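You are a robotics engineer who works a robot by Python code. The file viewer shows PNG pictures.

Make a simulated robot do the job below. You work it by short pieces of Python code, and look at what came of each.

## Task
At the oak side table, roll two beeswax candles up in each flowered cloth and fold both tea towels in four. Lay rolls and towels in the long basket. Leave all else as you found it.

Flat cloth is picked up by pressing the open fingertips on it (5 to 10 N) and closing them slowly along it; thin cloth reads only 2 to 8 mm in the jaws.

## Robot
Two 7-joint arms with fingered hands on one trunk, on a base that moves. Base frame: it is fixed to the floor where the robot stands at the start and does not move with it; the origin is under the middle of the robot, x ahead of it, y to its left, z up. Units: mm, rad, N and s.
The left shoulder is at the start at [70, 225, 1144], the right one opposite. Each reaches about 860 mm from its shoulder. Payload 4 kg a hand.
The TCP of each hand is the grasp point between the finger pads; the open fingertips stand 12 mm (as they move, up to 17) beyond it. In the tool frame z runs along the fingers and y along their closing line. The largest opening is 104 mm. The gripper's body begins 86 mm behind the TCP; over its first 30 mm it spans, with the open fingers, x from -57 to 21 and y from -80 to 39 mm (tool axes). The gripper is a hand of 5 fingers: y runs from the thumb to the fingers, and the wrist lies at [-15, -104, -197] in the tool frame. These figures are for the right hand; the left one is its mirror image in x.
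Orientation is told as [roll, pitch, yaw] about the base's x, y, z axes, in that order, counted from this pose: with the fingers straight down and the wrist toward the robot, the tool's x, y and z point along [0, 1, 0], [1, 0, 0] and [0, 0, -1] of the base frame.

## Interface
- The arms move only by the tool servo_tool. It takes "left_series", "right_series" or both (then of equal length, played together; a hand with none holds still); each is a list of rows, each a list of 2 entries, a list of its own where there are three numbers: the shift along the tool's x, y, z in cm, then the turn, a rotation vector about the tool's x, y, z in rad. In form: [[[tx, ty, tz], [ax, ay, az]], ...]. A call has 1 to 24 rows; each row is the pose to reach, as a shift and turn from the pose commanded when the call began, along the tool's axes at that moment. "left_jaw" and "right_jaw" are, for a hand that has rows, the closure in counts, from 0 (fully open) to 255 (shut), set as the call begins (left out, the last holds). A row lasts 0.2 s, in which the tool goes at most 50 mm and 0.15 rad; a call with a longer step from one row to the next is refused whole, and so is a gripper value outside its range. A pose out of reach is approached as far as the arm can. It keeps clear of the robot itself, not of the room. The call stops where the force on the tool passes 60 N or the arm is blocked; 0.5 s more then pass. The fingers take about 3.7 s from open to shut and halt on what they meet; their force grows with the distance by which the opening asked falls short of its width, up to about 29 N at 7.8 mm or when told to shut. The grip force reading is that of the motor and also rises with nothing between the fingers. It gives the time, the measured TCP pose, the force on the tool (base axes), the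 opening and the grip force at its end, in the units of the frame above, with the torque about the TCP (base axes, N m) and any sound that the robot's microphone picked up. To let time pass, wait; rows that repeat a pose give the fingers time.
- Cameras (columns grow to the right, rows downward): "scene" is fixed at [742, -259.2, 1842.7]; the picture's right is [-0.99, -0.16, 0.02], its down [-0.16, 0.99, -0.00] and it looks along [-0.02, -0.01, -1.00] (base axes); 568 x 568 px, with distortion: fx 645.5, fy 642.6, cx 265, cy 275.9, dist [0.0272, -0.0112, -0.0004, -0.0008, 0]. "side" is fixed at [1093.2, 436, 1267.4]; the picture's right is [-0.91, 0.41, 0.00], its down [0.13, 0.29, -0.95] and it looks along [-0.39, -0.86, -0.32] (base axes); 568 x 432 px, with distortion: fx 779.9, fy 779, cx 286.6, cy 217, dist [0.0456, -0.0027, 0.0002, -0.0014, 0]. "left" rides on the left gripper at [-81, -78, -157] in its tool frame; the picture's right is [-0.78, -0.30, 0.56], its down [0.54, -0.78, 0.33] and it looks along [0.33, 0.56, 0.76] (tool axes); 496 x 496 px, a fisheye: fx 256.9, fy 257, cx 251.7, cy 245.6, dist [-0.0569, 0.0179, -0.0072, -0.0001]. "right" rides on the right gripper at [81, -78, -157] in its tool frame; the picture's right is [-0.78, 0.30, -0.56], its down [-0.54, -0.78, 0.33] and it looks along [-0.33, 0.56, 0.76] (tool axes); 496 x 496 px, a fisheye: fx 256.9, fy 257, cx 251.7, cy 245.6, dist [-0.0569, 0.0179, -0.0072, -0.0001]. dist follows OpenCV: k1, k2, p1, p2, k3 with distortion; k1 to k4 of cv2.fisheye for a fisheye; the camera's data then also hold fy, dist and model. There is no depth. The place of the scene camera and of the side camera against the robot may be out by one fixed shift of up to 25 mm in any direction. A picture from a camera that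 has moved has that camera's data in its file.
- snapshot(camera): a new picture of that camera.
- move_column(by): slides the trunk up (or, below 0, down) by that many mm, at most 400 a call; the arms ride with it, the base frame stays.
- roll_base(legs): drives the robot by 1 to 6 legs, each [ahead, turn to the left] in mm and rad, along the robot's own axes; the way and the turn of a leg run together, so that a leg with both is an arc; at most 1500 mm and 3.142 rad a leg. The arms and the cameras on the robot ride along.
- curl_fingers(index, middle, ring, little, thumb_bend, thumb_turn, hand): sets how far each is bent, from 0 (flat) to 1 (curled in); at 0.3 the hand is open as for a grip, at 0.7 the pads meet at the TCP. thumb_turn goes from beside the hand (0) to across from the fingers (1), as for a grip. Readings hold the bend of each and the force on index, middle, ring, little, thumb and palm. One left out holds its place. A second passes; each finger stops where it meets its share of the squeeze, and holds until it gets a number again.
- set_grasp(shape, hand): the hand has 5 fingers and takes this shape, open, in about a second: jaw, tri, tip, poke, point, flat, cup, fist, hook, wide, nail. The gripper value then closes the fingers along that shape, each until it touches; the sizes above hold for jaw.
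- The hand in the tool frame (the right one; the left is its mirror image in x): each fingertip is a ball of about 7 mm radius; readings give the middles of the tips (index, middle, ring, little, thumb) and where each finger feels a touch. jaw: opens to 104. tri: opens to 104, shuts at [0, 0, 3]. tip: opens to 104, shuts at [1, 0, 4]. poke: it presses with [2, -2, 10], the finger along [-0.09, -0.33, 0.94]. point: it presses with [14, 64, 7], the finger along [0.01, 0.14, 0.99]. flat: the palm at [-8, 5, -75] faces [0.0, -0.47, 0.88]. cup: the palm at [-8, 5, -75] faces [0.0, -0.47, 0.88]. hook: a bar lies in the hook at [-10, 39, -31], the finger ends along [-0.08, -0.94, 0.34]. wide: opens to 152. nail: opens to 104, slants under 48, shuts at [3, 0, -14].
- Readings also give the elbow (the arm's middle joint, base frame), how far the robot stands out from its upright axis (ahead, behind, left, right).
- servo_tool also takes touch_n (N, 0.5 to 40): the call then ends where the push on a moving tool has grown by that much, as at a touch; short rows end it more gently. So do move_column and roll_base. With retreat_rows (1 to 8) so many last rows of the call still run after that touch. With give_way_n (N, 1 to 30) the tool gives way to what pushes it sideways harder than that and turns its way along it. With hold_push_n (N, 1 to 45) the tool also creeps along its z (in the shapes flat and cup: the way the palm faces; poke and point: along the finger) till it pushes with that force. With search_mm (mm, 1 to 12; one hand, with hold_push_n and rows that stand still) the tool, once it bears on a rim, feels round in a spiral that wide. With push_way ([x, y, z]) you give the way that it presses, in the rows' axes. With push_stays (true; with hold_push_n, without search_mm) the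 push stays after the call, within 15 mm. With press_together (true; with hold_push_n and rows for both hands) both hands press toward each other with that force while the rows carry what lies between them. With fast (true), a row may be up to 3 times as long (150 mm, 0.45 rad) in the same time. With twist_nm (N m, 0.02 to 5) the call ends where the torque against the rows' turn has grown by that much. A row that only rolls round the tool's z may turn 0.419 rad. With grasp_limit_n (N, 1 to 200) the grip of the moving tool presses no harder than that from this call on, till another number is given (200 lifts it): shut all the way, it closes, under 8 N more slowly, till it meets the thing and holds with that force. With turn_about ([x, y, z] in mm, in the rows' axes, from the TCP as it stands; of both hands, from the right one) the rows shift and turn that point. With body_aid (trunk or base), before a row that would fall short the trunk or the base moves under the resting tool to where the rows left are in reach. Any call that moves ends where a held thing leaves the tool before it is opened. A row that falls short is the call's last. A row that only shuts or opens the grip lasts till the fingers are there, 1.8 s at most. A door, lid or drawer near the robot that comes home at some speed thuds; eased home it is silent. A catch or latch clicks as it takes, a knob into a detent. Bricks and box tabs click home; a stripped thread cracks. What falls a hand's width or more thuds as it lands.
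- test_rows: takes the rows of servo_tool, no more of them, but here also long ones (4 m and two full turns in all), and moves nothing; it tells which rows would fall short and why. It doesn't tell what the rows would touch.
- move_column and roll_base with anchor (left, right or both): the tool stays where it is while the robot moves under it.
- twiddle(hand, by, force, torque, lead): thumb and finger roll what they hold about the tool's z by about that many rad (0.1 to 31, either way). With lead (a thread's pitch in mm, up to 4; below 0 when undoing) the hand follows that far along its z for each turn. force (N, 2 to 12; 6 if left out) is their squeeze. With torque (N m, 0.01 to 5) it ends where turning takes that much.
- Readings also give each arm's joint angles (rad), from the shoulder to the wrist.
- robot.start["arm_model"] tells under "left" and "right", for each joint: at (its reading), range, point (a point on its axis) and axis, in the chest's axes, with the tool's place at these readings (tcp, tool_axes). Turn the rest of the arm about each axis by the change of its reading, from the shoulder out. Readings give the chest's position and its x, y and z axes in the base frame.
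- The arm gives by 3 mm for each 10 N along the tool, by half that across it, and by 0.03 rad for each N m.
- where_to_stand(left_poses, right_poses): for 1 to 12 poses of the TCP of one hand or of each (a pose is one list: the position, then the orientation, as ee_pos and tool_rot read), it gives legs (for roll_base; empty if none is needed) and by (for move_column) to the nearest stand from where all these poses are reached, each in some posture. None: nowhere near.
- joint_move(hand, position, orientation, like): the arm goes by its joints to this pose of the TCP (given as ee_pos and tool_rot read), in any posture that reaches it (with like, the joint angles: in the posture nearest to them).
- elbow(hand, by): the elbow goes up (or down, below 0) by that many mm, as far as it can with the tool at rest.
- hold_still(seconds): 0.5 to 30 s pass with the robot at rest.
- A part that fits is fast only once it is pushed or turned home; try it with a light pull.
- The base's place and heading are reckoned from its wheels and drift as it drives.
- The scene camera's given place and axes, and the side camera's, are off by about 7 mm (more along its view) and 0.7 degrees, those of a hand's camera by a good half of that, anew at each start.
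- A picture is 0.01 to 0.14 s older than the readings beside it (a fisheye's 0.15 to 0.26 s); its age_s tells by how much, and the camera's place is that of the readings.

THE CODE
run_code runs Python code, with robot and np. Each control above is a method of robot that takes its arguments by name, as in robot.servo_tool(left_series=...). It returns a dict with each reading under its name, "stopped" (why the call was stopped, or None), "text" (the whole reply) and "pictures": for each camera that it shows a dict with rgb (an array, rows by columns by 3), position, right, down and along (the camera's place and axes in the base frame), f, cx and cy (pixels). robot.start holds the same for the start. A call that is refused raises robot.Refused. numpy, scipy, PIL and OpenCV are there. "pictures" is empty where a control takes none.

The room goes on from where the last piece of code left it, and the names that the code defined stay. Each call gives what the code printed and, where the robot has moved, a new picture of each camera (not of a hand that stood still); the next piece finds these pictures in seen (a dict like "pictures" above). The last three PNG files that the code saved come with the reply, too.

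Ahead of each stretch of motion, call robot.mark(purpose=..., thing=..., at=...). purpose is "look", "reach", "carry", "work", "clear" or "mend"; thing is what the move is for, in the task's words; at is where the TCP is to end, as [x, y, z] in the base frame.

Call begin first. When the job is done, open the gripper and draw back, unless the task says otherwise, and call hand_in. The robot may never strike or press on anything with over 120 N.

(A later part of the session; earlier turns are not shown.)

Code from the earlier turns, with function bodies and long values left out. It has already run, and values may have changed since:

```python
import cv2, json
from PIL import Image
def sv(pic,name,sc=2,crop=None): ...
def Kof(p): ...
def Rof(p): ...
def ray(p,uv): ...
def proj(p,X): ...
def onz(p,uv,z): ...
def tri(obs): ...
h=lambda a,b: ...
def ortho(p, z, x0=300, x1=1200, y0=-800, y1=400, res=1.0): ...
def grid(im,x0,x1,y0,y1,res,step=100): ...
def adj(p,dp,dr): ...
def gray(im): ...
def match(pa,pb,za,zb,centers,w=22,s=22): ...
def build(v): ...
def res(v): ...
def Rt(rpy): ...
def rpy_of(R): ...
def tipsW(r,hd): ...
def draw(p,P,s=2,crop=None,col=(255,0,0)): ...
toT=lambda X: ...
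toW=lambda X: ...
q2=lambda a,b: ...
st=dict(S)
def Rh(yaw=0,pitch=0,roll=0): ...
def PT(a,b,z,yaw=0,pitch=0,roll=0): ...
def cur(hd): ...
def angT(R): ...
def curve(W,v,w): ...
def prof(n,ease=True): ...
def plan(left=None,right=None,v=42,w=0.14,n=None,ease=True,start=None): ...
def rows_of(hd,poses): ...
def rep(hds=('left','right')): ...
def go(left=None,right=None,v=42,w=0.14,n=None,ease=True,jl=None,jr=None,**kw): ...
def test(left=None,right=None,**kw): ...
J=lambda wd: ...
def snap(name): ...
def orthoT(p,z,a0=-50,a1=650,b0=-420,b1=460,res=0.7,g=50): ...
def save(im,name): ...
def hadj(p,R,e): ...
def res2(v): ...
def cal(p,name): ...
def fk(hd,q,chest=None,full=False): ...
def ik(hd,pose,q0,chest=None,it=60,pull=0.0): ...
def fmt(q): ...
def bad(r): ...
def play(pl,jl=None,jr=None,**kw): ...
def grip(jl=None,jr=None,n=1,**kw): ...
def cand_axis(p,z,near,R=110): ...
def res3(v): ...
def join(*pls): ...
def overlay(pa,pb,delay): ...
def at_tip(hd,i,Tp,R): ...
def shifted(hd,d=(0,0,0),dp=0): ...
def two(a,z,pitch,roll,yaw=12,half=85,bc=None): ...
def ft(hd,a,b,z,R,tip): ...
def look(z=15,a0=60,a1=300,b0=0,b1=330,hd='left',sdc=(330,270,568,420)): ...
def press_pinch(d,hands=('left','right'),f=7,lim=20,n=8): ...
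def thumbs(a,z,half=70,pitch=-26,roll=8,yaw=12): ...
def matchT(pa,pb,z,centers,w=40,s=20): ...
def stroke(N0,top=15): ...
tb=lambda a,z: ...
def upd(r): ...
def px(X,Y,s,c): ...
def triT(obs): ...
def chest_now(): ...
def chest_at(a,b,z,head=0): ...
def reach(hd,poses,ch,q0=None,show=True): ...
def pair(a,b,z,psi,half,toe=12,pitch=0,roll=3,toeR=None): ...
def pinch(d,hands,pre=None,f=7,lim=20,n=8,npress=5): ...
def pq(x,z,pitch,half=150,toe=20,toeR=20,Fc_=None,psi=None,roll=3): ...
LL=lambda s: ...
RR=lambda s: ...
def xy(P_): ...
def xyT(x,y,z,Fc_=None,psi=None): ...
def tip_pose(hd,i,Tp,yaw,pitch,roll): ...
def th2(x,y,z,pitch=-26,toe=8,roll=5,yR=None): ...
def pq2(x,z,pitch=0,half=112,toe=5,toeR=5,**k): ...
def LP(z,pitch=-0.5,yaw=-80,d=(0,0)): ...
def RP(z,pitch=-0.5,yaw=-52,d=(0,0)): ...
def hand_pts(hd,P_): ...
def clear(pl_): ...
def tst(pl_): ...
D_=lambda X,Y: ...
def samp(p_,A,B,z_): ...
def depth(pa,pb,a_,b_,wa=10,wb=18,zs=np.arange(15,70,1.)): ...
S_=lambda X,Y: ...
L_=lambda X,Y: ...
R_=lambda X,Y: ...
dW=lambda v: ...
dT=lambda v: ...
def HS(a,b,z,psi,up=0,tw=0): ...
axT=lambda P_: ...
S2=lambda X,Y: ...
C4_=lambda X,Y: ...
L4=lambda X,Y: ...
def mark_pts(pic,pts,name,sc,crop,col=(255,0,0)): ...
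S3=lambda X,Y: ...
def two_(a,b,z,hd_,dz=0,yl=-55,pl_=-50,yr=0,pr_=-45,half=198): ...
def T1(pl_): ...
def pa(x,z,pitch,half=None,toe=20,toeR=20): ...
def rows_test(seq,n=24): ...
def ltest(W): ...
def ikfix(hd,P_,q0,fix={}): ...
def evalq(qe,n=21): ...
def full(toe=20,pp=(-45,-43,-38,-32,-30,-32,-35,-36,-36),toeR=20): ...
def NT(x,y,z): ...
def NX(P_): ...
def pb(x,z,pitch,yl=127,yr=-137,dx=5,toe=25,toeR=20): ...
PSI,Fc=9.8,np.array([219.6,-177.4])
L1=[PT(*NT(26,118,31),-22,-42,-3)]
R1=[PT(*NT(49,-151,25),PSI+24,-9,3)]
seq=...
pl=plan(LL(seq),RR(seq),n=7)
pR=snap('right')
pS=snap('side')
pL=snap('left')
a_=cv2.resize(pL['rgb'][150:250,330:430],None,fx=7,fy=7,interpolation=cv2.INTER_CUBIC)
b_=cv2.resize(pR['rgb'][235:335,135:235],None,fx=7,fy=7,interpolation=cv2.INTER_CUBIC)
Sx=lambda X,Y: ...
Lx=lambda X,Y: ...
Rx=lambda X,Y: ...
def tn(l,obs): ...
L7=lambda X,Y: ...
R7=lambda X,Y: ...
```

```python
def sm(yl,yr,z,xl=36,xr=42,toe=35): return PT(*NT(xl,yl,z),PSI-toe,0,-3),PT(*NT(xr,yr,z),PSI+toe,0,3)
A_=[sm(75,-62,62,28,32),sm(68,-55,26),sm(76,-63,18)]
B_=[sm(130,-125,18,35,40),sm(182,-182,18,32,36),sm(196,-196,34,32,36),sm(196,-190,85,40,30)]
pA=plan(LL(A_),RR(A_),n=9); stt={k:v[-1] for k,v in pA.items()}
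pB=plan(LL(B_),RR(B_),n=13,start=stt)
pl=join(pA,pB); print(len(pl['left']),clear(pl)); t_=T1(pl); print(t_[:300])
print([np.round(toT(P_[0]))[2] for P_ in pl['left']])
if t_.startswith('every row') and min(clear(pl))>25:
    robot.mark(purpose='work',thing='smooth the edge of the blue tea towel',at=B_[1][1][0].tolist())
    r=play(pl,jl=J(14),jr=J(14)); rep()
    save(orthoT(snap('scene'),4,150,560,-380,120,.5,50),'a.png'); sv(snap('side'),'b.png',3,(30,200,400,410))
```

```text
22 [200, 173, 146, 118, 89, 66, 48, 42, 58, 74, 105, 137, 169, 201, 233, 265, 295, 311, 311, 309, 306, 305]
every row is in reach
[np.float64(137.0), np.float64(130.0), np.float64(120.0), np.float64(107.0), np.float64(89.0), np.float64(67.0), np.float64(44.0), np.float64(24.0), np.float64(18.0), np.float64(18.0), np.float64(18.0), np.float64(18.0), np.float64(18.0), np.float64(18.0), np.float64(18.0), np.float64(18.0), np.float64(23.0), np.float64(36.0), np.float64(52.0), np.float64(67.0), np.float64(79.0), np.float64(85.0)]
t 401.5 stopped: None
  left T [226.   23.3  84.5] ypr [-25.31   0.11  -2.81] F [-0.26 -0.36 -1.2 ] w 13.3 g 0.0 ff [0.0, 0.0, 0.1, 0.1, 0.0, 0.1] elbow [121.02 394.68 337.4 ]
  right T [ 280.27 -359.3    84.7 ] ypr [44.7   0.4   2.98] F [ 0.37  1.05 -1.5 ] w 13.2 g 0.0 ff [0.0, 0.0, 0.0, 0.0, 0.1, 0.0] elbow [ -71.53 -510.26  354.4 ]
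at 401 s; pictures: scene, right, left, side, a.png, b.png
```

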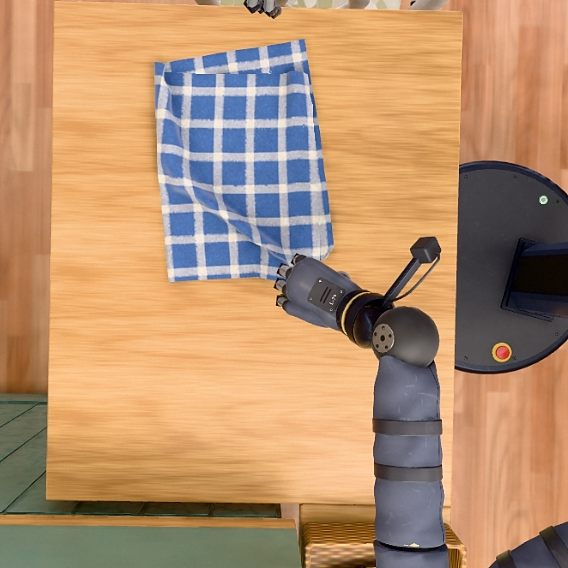

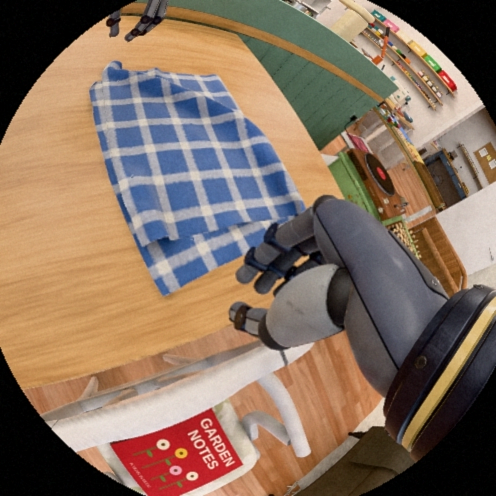

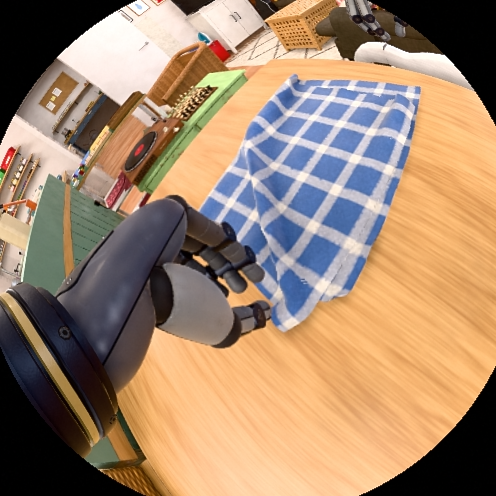

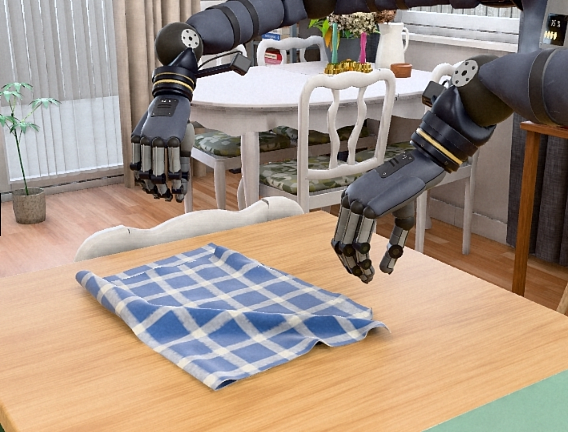

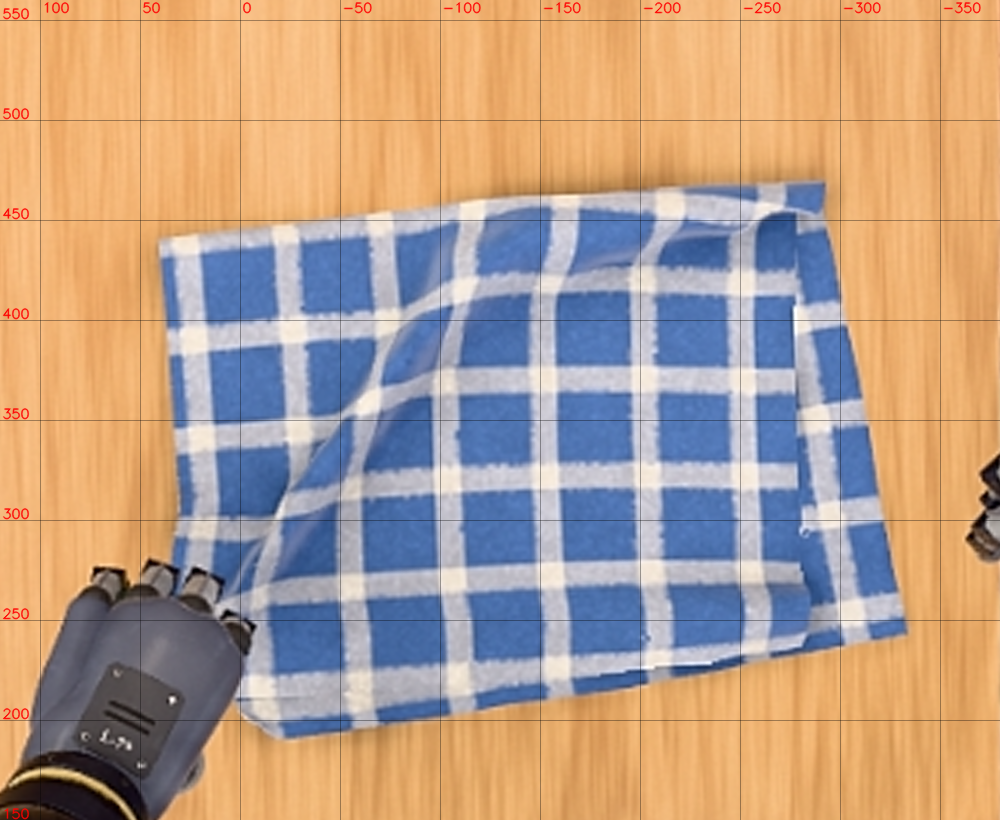

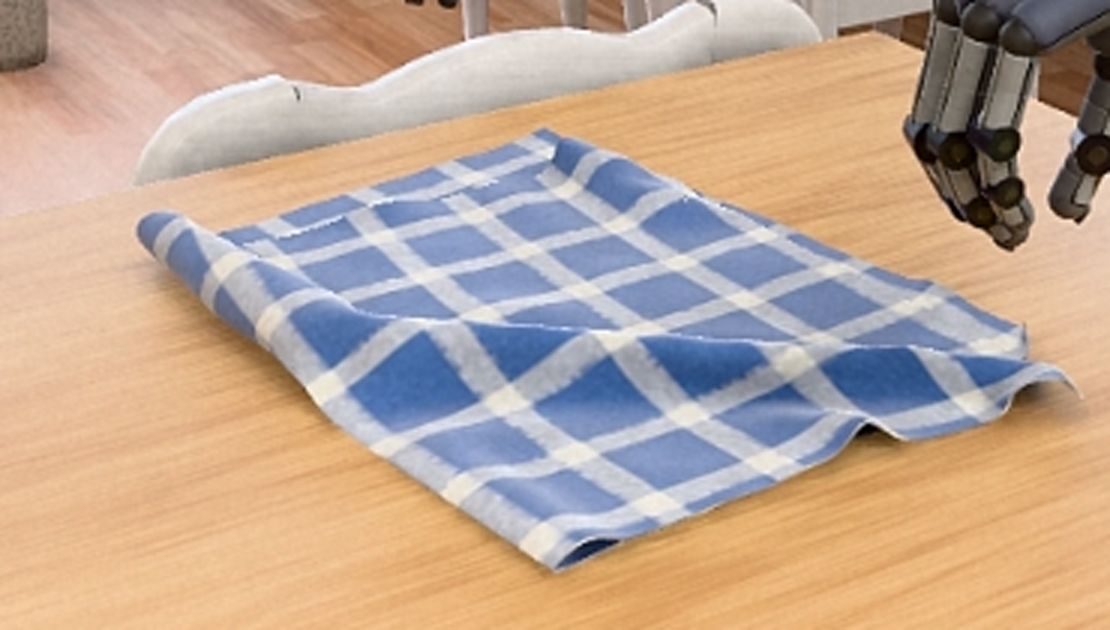

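```python
pR=snap('right');pS=snap('side');pC=snap('scene');pL=snap('left')
sv(pR,'a.png',9,(110,190,230,310)); sv(pS,'b.png',12,(160,230,260,290))
save(np.hstack([orthoT(pC,5,210,320,-350,-200,.2,10),cv2.resize(pL['rgb'][70:140,360:430],(550,550),interpolation=cv2.INTER_CUBIC)]),'c.png')
```

```text
at 401 s; pictures: a.png, b.png, c.png
```

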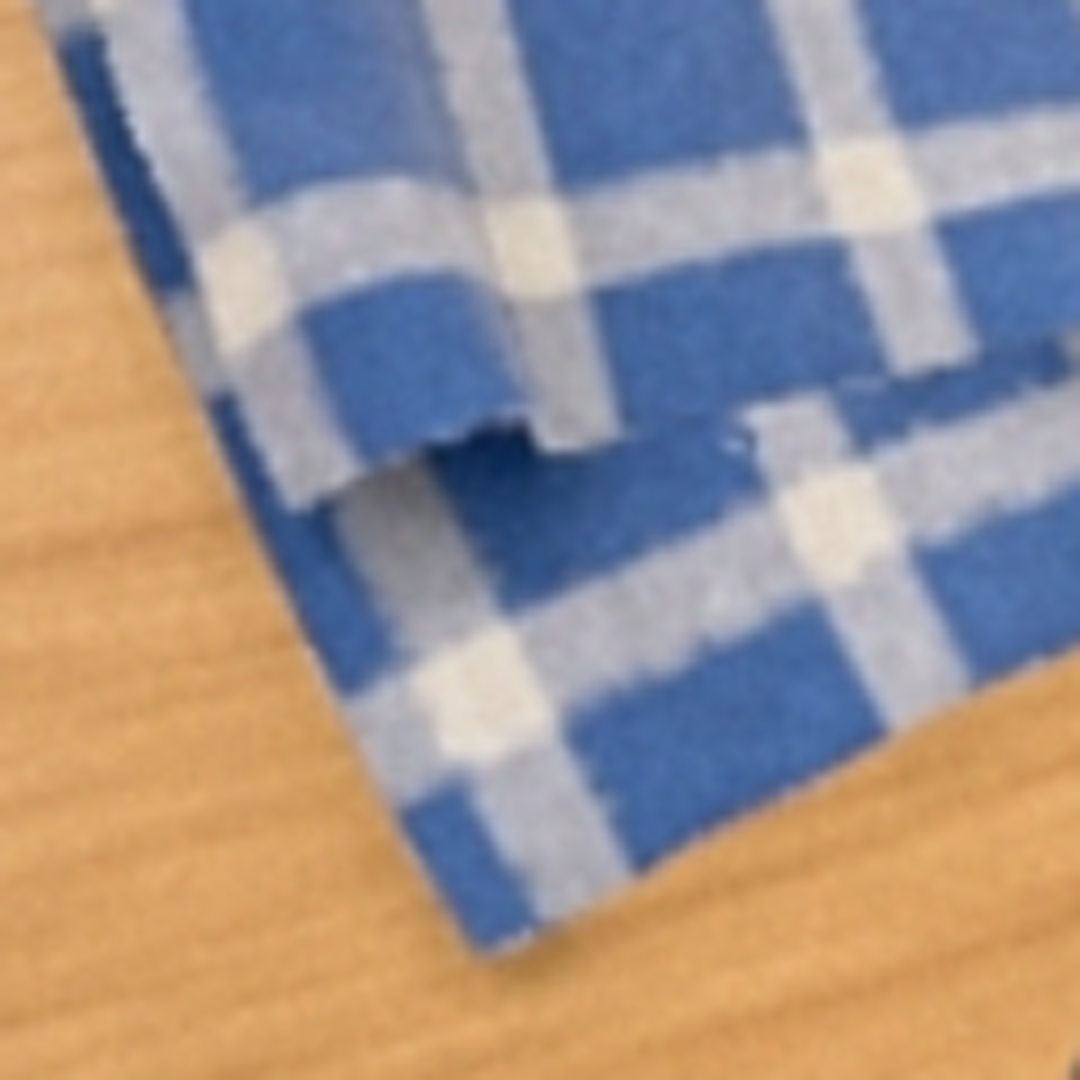

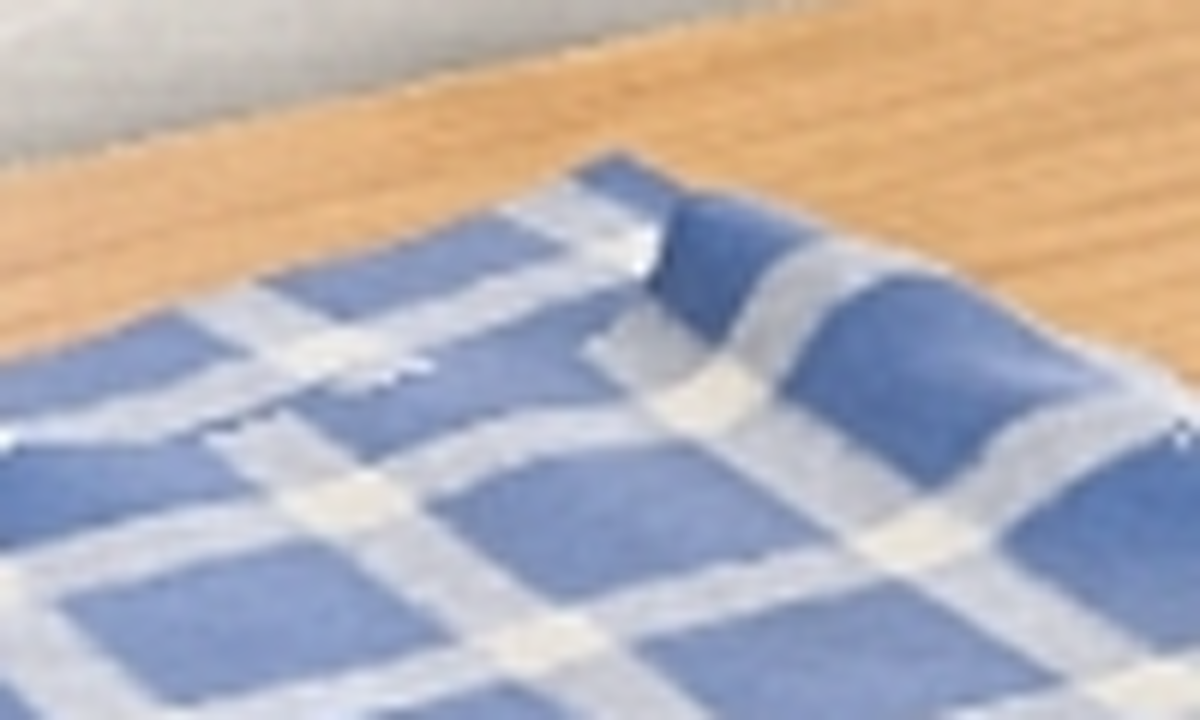

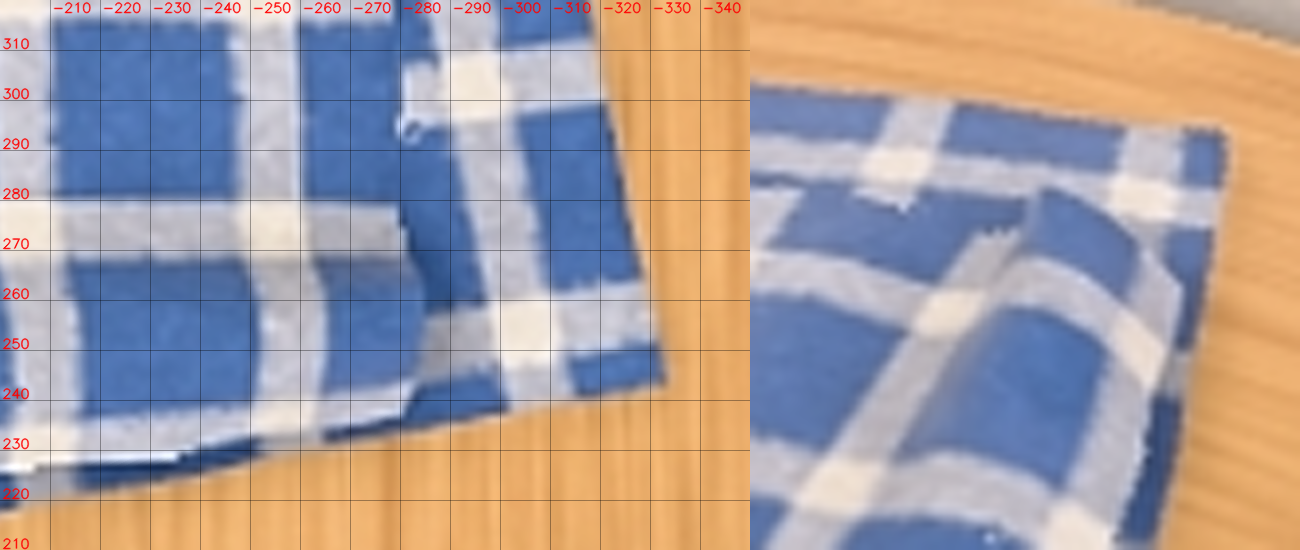

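```python
robot.mark(purpose='mend',thing='top layer of the blue tea towel, drawn back square',at=toW([255,-263,16.5]).tolist())
r=go(right=[PT(260,-285,62,18,0,3),PT(255,-263,30,6,0,3),PT(255,-263,16.5,6,0,3)],n=8,jr=J(36))
print(np.round(toT(tipsW(st,'right')),1)); rep(['right'])
a_=snap('right')['rgb'][230:370,170:310]
r=grip(jr=255,grasp_limit_n=12); rep(['right'])
b_=snap('right')['rgb'][230:370,170:310]
sv(np.hstack([a_,b_]),'a.png',5)
```

```text
[[ 279.8 -254.1   13. ]
 [ 281.8 -271.6   11.1]
 [ 285.1 -288.3   15.3]
 [ 287.3 -304.1   26.1]
 [ 230.  -266.3   14. ]]
t 403.5 stopped: None
  right T [ 255.72 -263.51   16.6 ] ypr [6.2  0.   2.92] F [ 0.52  1.33 -0.4 ] w 34.2 g 0.2 ff [0.0, 0.1, 0.0, 0.0, 0.0, 0.0] elbow [ -49.6  -493.52  342.4 ]
t 405.5 stopped: None
  right T [ 255.78 -263.11   17.  ] ypr [6.31 0.   2.92] F [0.89 2.39 2.4 ] w 0.0 g 11.7 ff [0.0, 0.0, 0.0, 0.0, 0.0, 0.0] elbow [ -49.6  -493.52  343.4 ]
at 406 s; pictures: scene, right, side, a.png
```

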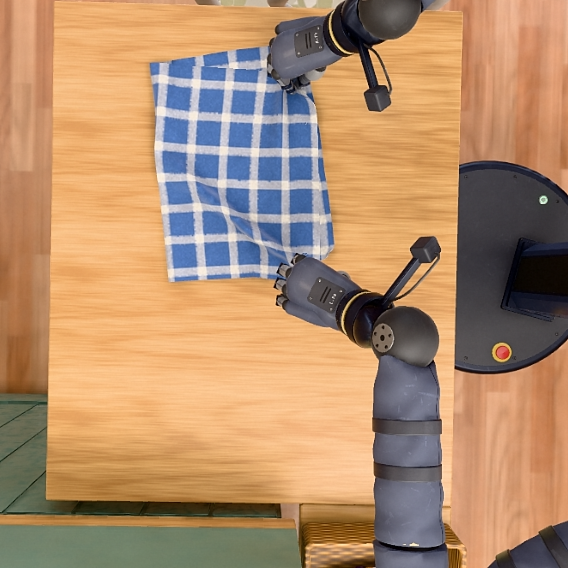

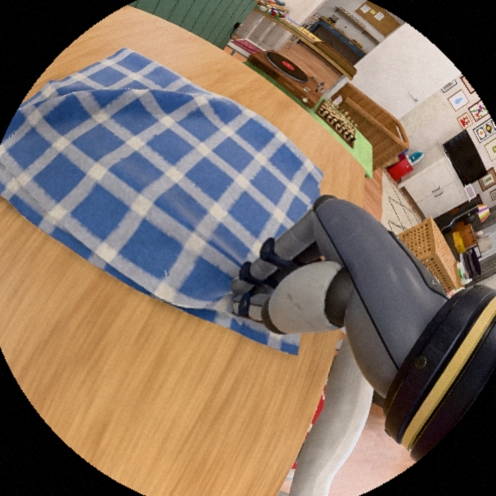

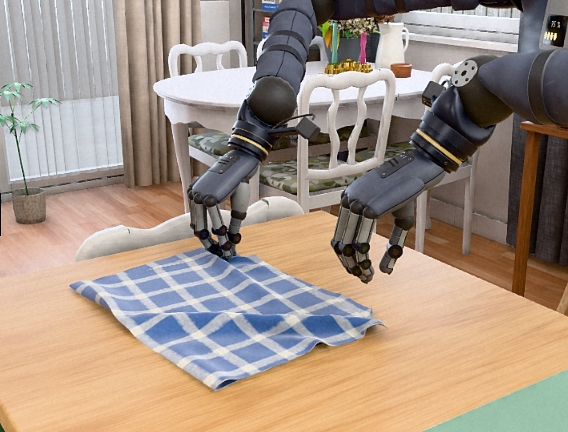

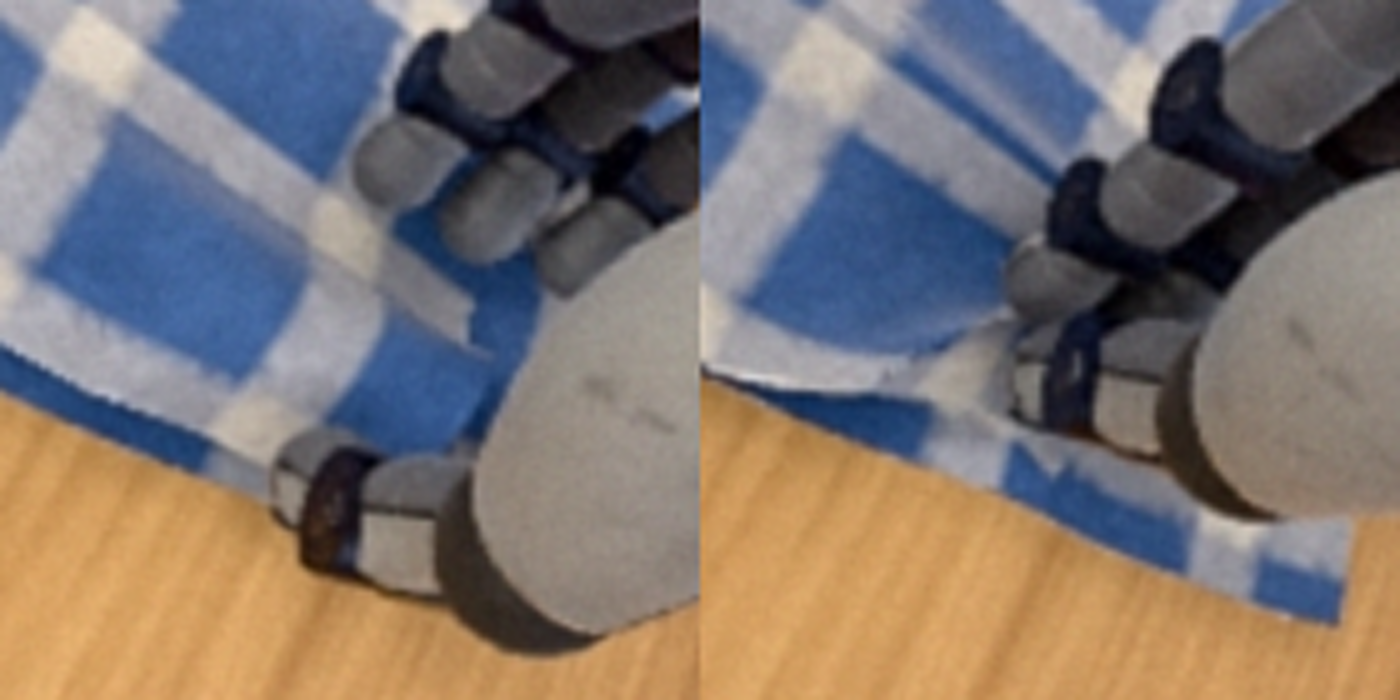

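```python
robot.mark(purpose='mend',thing='top layer of the blue tea towel, drawn back square',at=toW([271,-309,22]).tolist())
r=go(right=[PT(259,-272,28,6,0,3),PT(268,-300,29,9,0,3),PT(271,-309,23,10,0,3)],n=7); rep(['right'])
save(orthoT(snap('scene'),4,150,560,-380,120,.5,50),'a.png'); sv(snap('side'),'b.png',3,(30,200,400,410))
```

```text
t 407.4 stopped: None
  right T [ 271.33 -308.95   22.9 ] ypr [ 9.58 -0.29  3.27] F [-1.24  1.11 -0.7 ] w 0.0 g 12.3 ff [0.0, 0.0, 0.0, 0.0, 0.0, 0.0] elbow [ -61.38 -503.78  356.4 ]
at 407 s; pictures: scene, right, side, a.png, b.png
```

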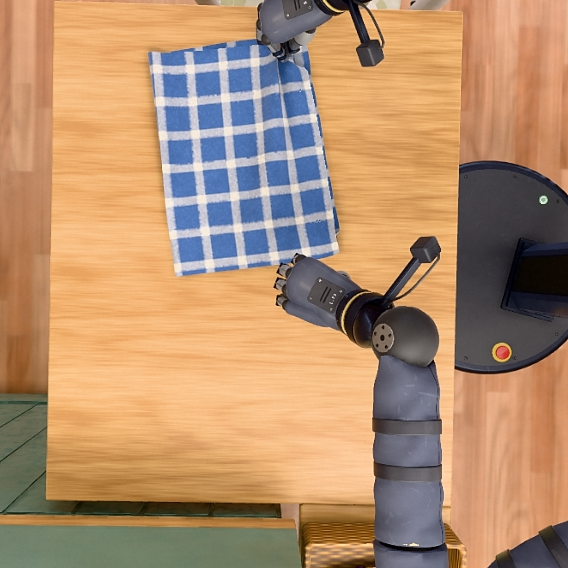

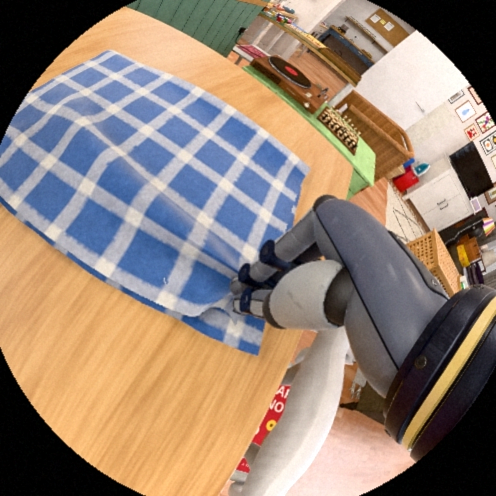

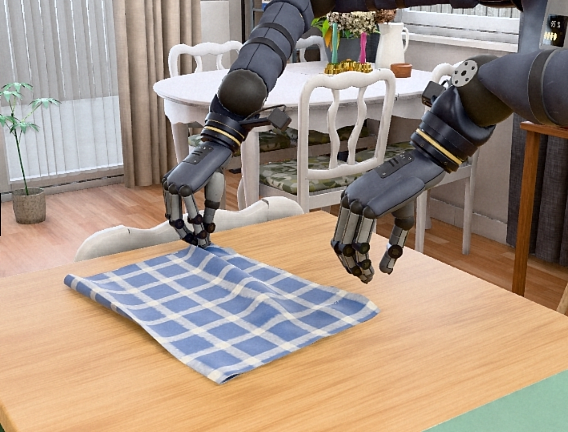

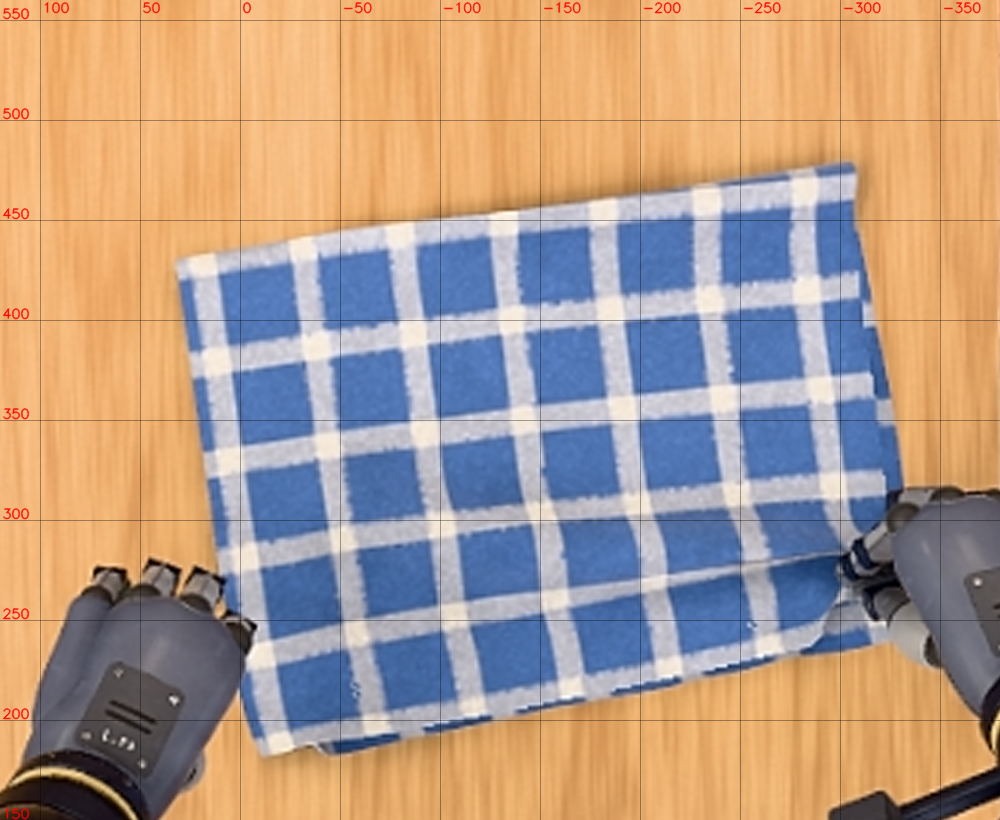

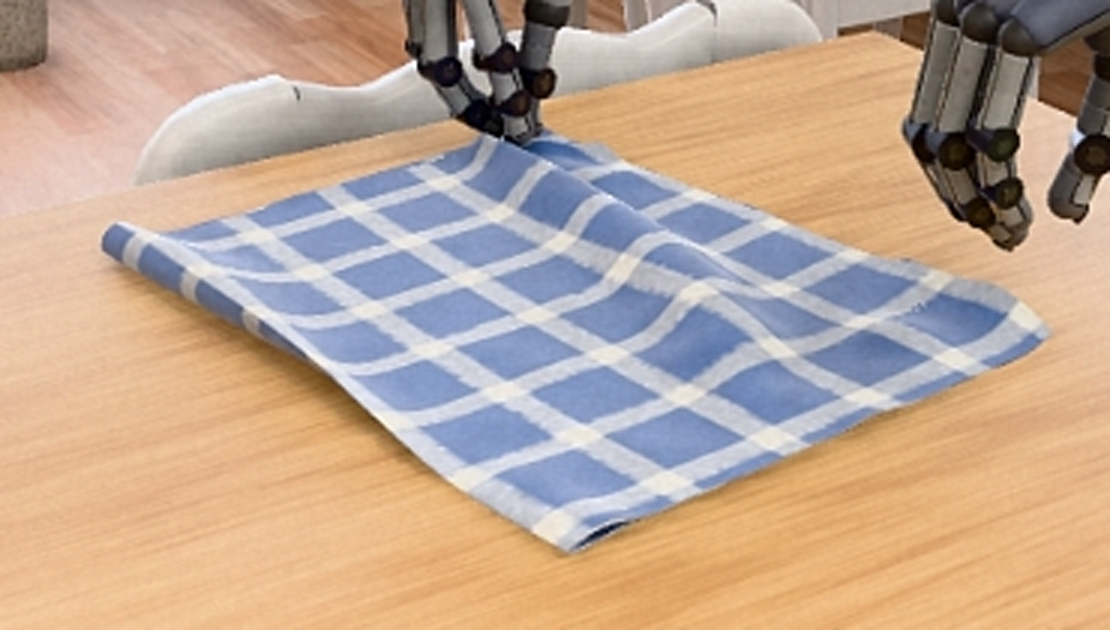

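```python
PSI,Fc=8.6,np.array([210.,-175.])
def cl(z,xl=212,xr=33,yl=0,yr=0,yawL=-75,yawR=-52): return PT(*NT(xl,yl,z),yawL,0,-3),PT(*NT(xr,yr,z),yawR,0,3)
for yawL,yawR in ((-75,-52),(-70,-50),(-80,-56)):
    Lw=[PT(330,-30,110,-50,0,-3),cl(60,yawL=yawL)[0],cl(17,yawL=yawL)[0]]
    Rw=[PT(263,-308,45,8,0,3),PT(250,-260,80,-15,0,3),cl(60,yawR=yawR)[1],cl(17,yawR=yawR)[1]]
    pl=plan(Lw,Rw,n=16); print(yawL,yawR,len(pl['left']),T1(pl)[:250],clear(pl))
```

```text
-75 -52 16 every row is in reach [199, 183, 165, 146, 127, 108, 88, 68, 50, 35, 27, 26, 30, 29, 29, 29]
-70 -50 16 every row is in reach [199, 185, 167, 149, 130, 111, 90, 69, 49, 33, 25, 25, 31, 31, 31, 31]
-80 -56 16 every row is in reach [198, 181, 161, 141, 121, 102, 84, 65, 48, 34, 26, 24, 27, 25, 25, 25]
at 407 s; pictures: scene, side
```

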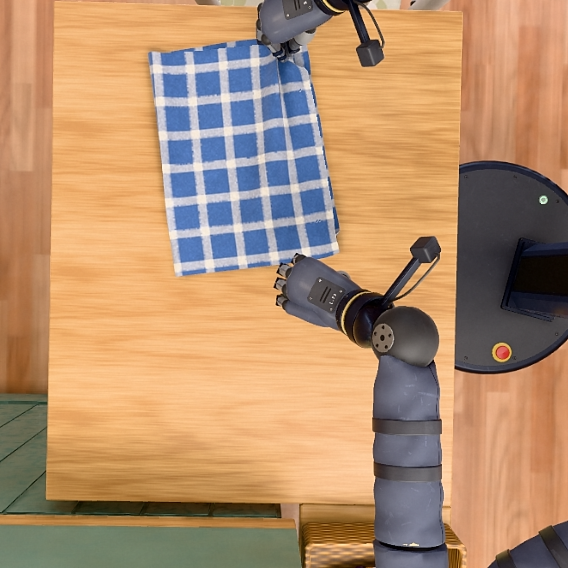

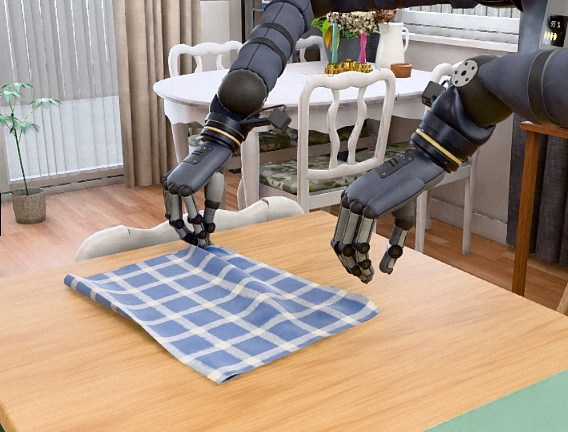

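```python
robot.mark(purpose='clear',thing='corner of the blue tea towel',at=toW([260,-312,45]).tolist())
r=go(right=[PT(263,-313,20,10,0,3)],n=4,ease=False,jr=J(40))
Lw=[PT(335,-35,110,-52,0,-3),cl(55,yawL=-77)[0]]
Rw=[PT(259,-312,48,8,0,3),PT(248,-262,80,-15,0,3),cl(55)[1]]
pl=plan(Lw,Rw,n=15); t_=T1(pl); print(t_,clear(pl))
if t_.startswith('every row') and min(clear(pl))>=24:
    robot.mark(purpose='reach',thing='centre line of the blue tea towel',at=cl(17)[0][0].tolist())
    r=play(pl,jl=J(40)); rep(); print(st['left_joint angles'],st['right_joint angles'])
    save(orthoT(snap('scene'),4,150,560,-380,120,.5,50),'a.png')
    save(np.hstack([orthoT(snap('left'),4,150,520,-360,60,.6,20),orthoT(snap('right'),4,150,520,-360,60,.6,20)]),'b.png'); sv(snap('side'),'c.png',3,(30,200,400,410))
```

```text
every row is in reach [202, 191, 173, 155, 136, 117, 100, 82, 65, 49, 36, 27, 25, 27, 30]
t 412.7 stopped: None
  left T [ 420.18 -142.8    55.3 ] ypr [-77.     0.    -2.81] F [ 0.32 -0.56  0.1 ] w 38.6 g 0.1 ff [0.0, 0.1, 0.0, 0.0, 0.0, 0.1] elbow [171.61 141.49 307.4 ]
  right T [ 242.6  -170.87   55.3 ] ypr [-51.9    0.     3.21] F [ 1.69  0.44 -1.4 ] w 40.7 g 0.0 ff [0.0, 0.1, 0.0, 0.0, 0.0, 0.1] elbow [  36.99 -382.82  320.4 ]
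[1.311, 0.106, -1.438, 0.548, 1.861, -0.956, -0.85] [1.367, 0.29, -1.758, 1.714, 0.771, -1.681, 2.182]
at 413 s; pictures: scene, right, left, side, a.png, b.png, c.png
```

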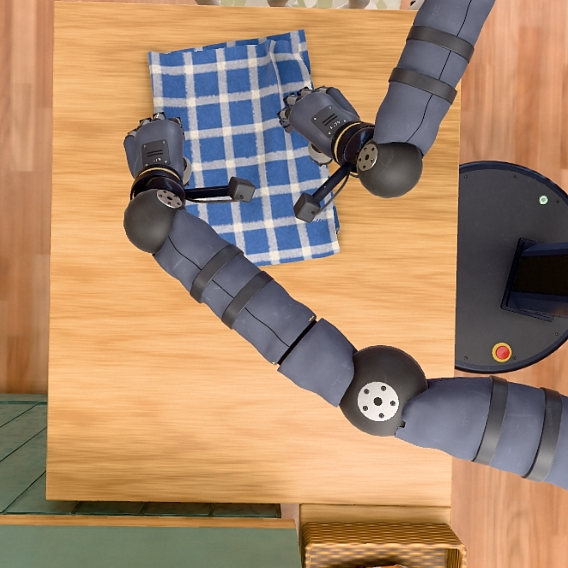

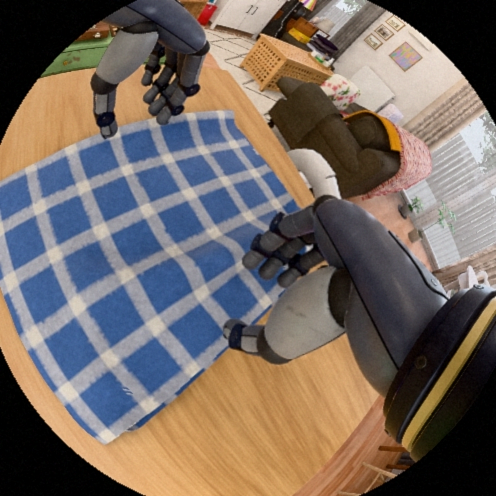

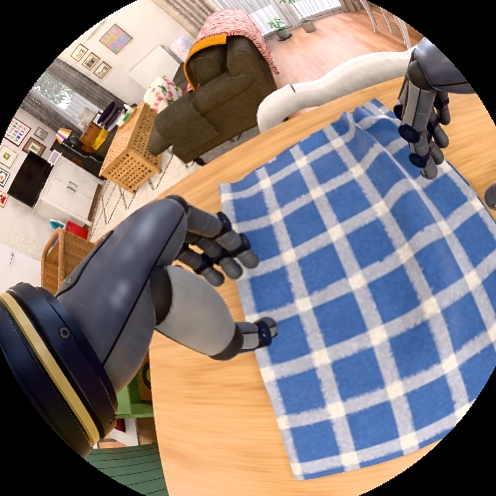

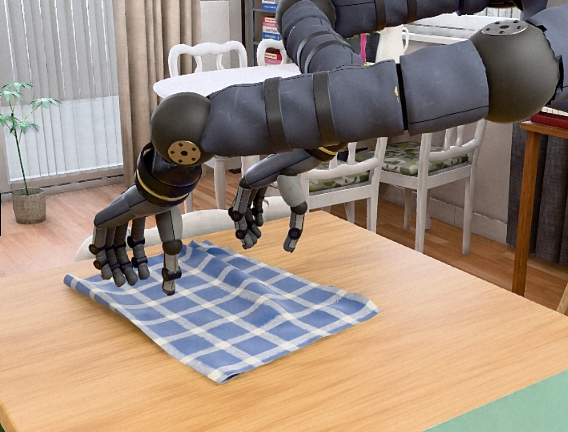

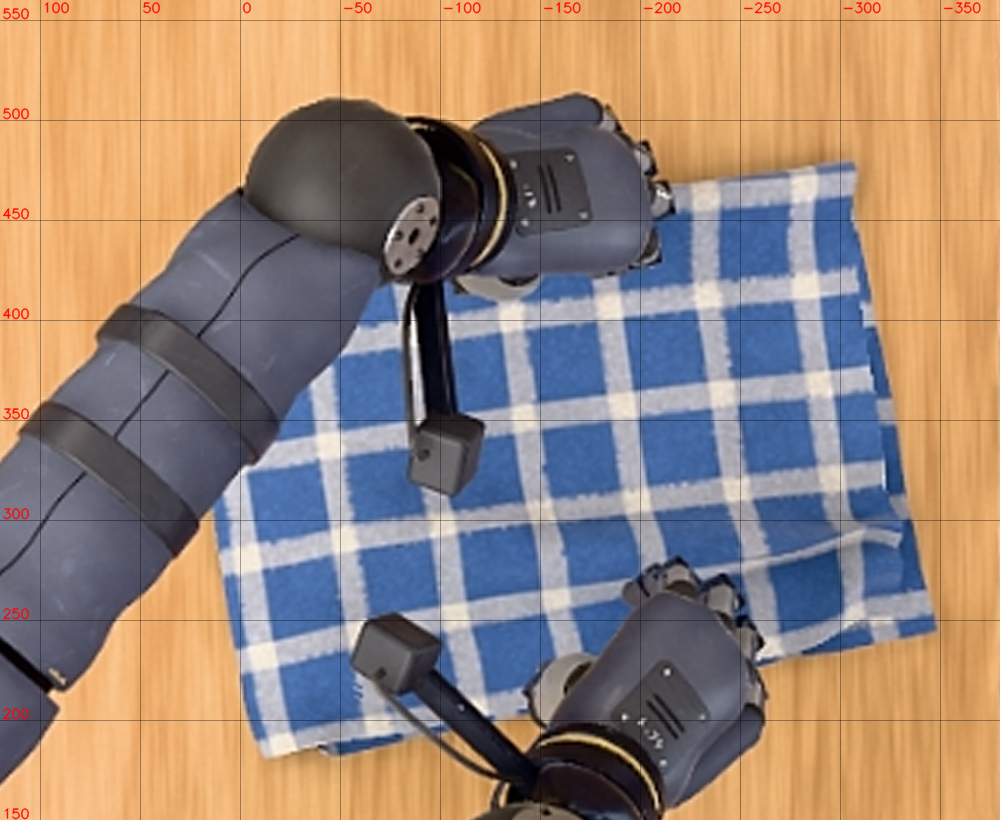

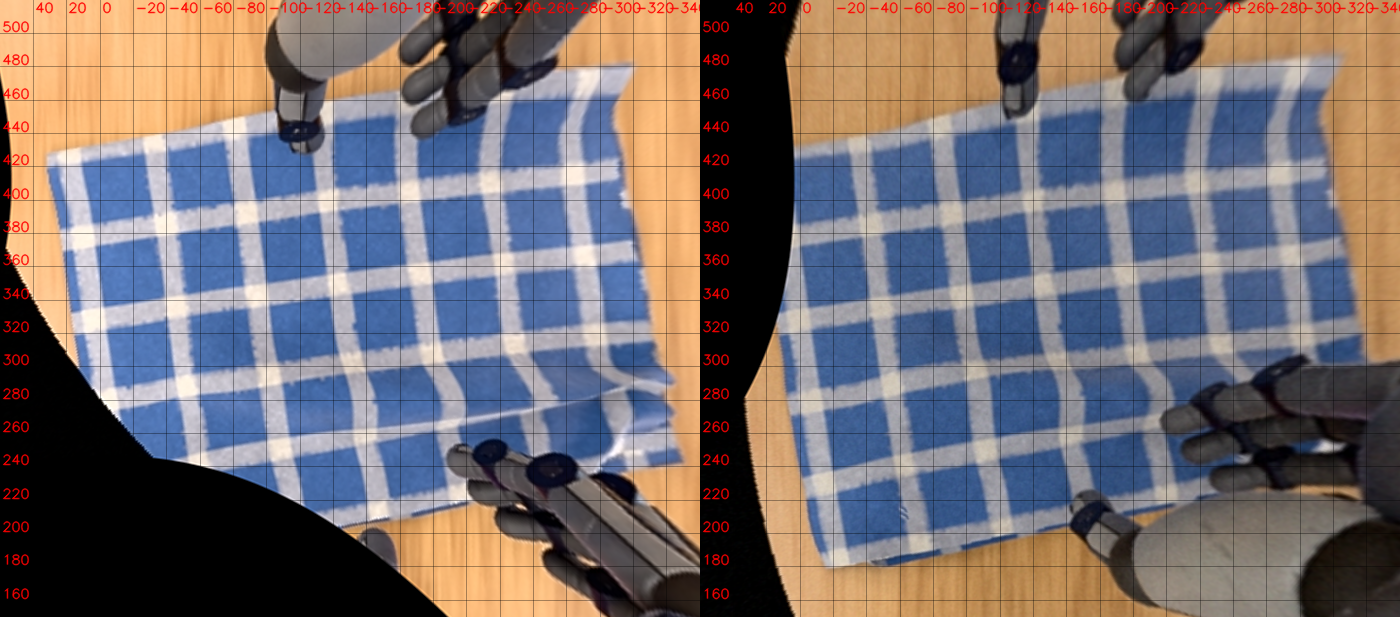

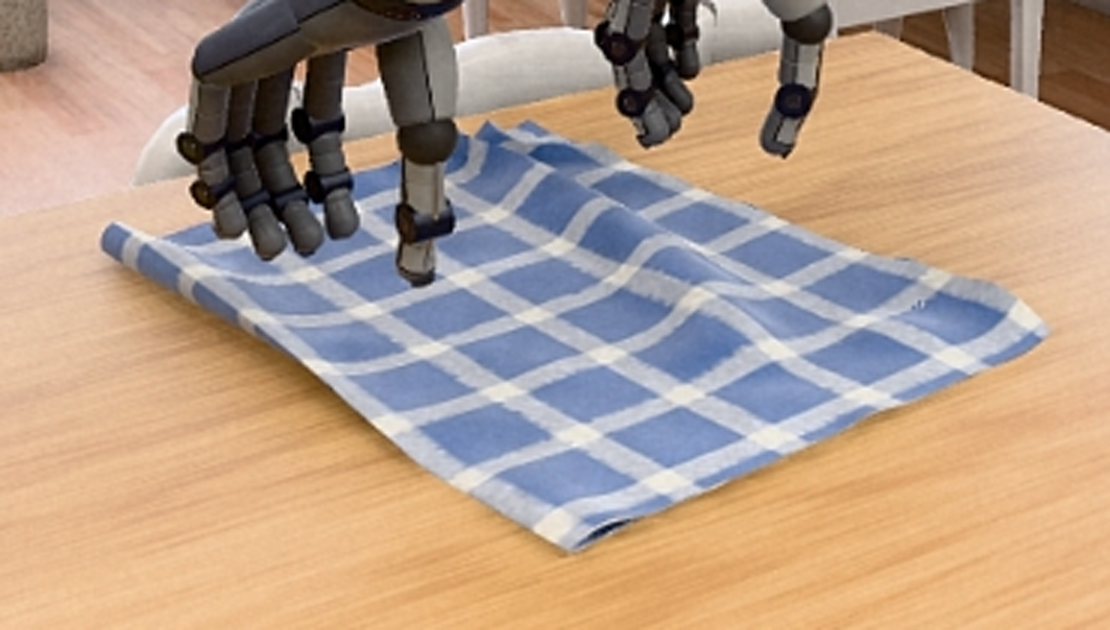

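```python
robot.mark(purpose='reach',thing='centre line of the blue tea towel',at=cl(17)[0][0].tolist())
G=cl(17.5,yl=1.5,yr=0.5,xr=35,yawL=-77)
r=go([G[0]],[G[1]],n=4)
r=pinch((0,0,0),['left','right'],n=7)
if not bad(r):
    robot.mark(purpose='work',thing='fold the blue tea towel in four',at=toW([420,-135,85]).tolist())
    Gl=PT(*NT(212,8,88),-76,-4,-3); Gr=PT(*NT(36,0,88),-50,-4,3)
    r=go([Gl],[Gr],n=6); rep()
    sv(snap('left'),'a.png',2); sv(snap('right'),'b.png',2); sv(snap('side'),'c.png',3,(30,170,400,410))
```

```text
t 415.6 stopped: None
  left T [ 418.73 -142.37   13.7 ] ypr [-76.88  -0.29  -2.98] F [ 0.43 -0.47  6.7 ] w 39.6 g 0.1 ff [0.0, 0.0, 0.0, 0.0, 0.0, 0.0] elbow [158.49 110.17 288.4 ]
  right T [ 244.22 -169.     13.3 ] ypr [-51.9    0.     3.09] F [2.2  1.07 7.8 ] w 39.0 g 0.0 ff [0.0, 0.0, 0.0, 0.1, 0.0, 0.1] elbow [  36.6  -372.63  299.4 ]
t 419.8 stopped: None
  left T [ 417.86 -143.34   13.3 ] ypr [-77.11  -0.11  -3.21] F [-2.98 -1.55  5.6 ] w 0.0 g 19.5 ff [0.1, 0.1, 0.0, 0.0, 0.1, 0.0] elbow [156.87 106.38 289.4 ]
  right T [ 245.14 -168.95   12.7 ] ypr [-52.01  -0.11   3.21] F [1.84 0.72 8.4 ] w 0.0 g 20.0 ff [0.0, 0.0, 0.0, 0.0, 0.1, 0.0] elbow [  36.6  -372.63  298.4 ]
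t 421.6 stopped: None
  left T [ 418.91 -134.29   83.5 ] ypr [-75.79  -4.13  -2.98] F [ 0.15 -0.94 -0.2 ] w 0.0 g 20.3 ff [0.1, 0.1, 0.0, 0.0, 0.0, 0.0] elbow [176.28 183.28 308.4 ]
  right T [ 245.29 -169.27   83.5 ] ypr [-50.12  -4.07   2.81] F [ 0.9  -1.36 -0.8 ] w 0.0 g 19.8 ff [0.0, 0.0, 0.1, 0.1, 0.0, 0.0] elbow [  42.72 -378.67  335.4 ]
at 422 s; pictures: scene, right, left, side, a.png, b.png, c.png
```

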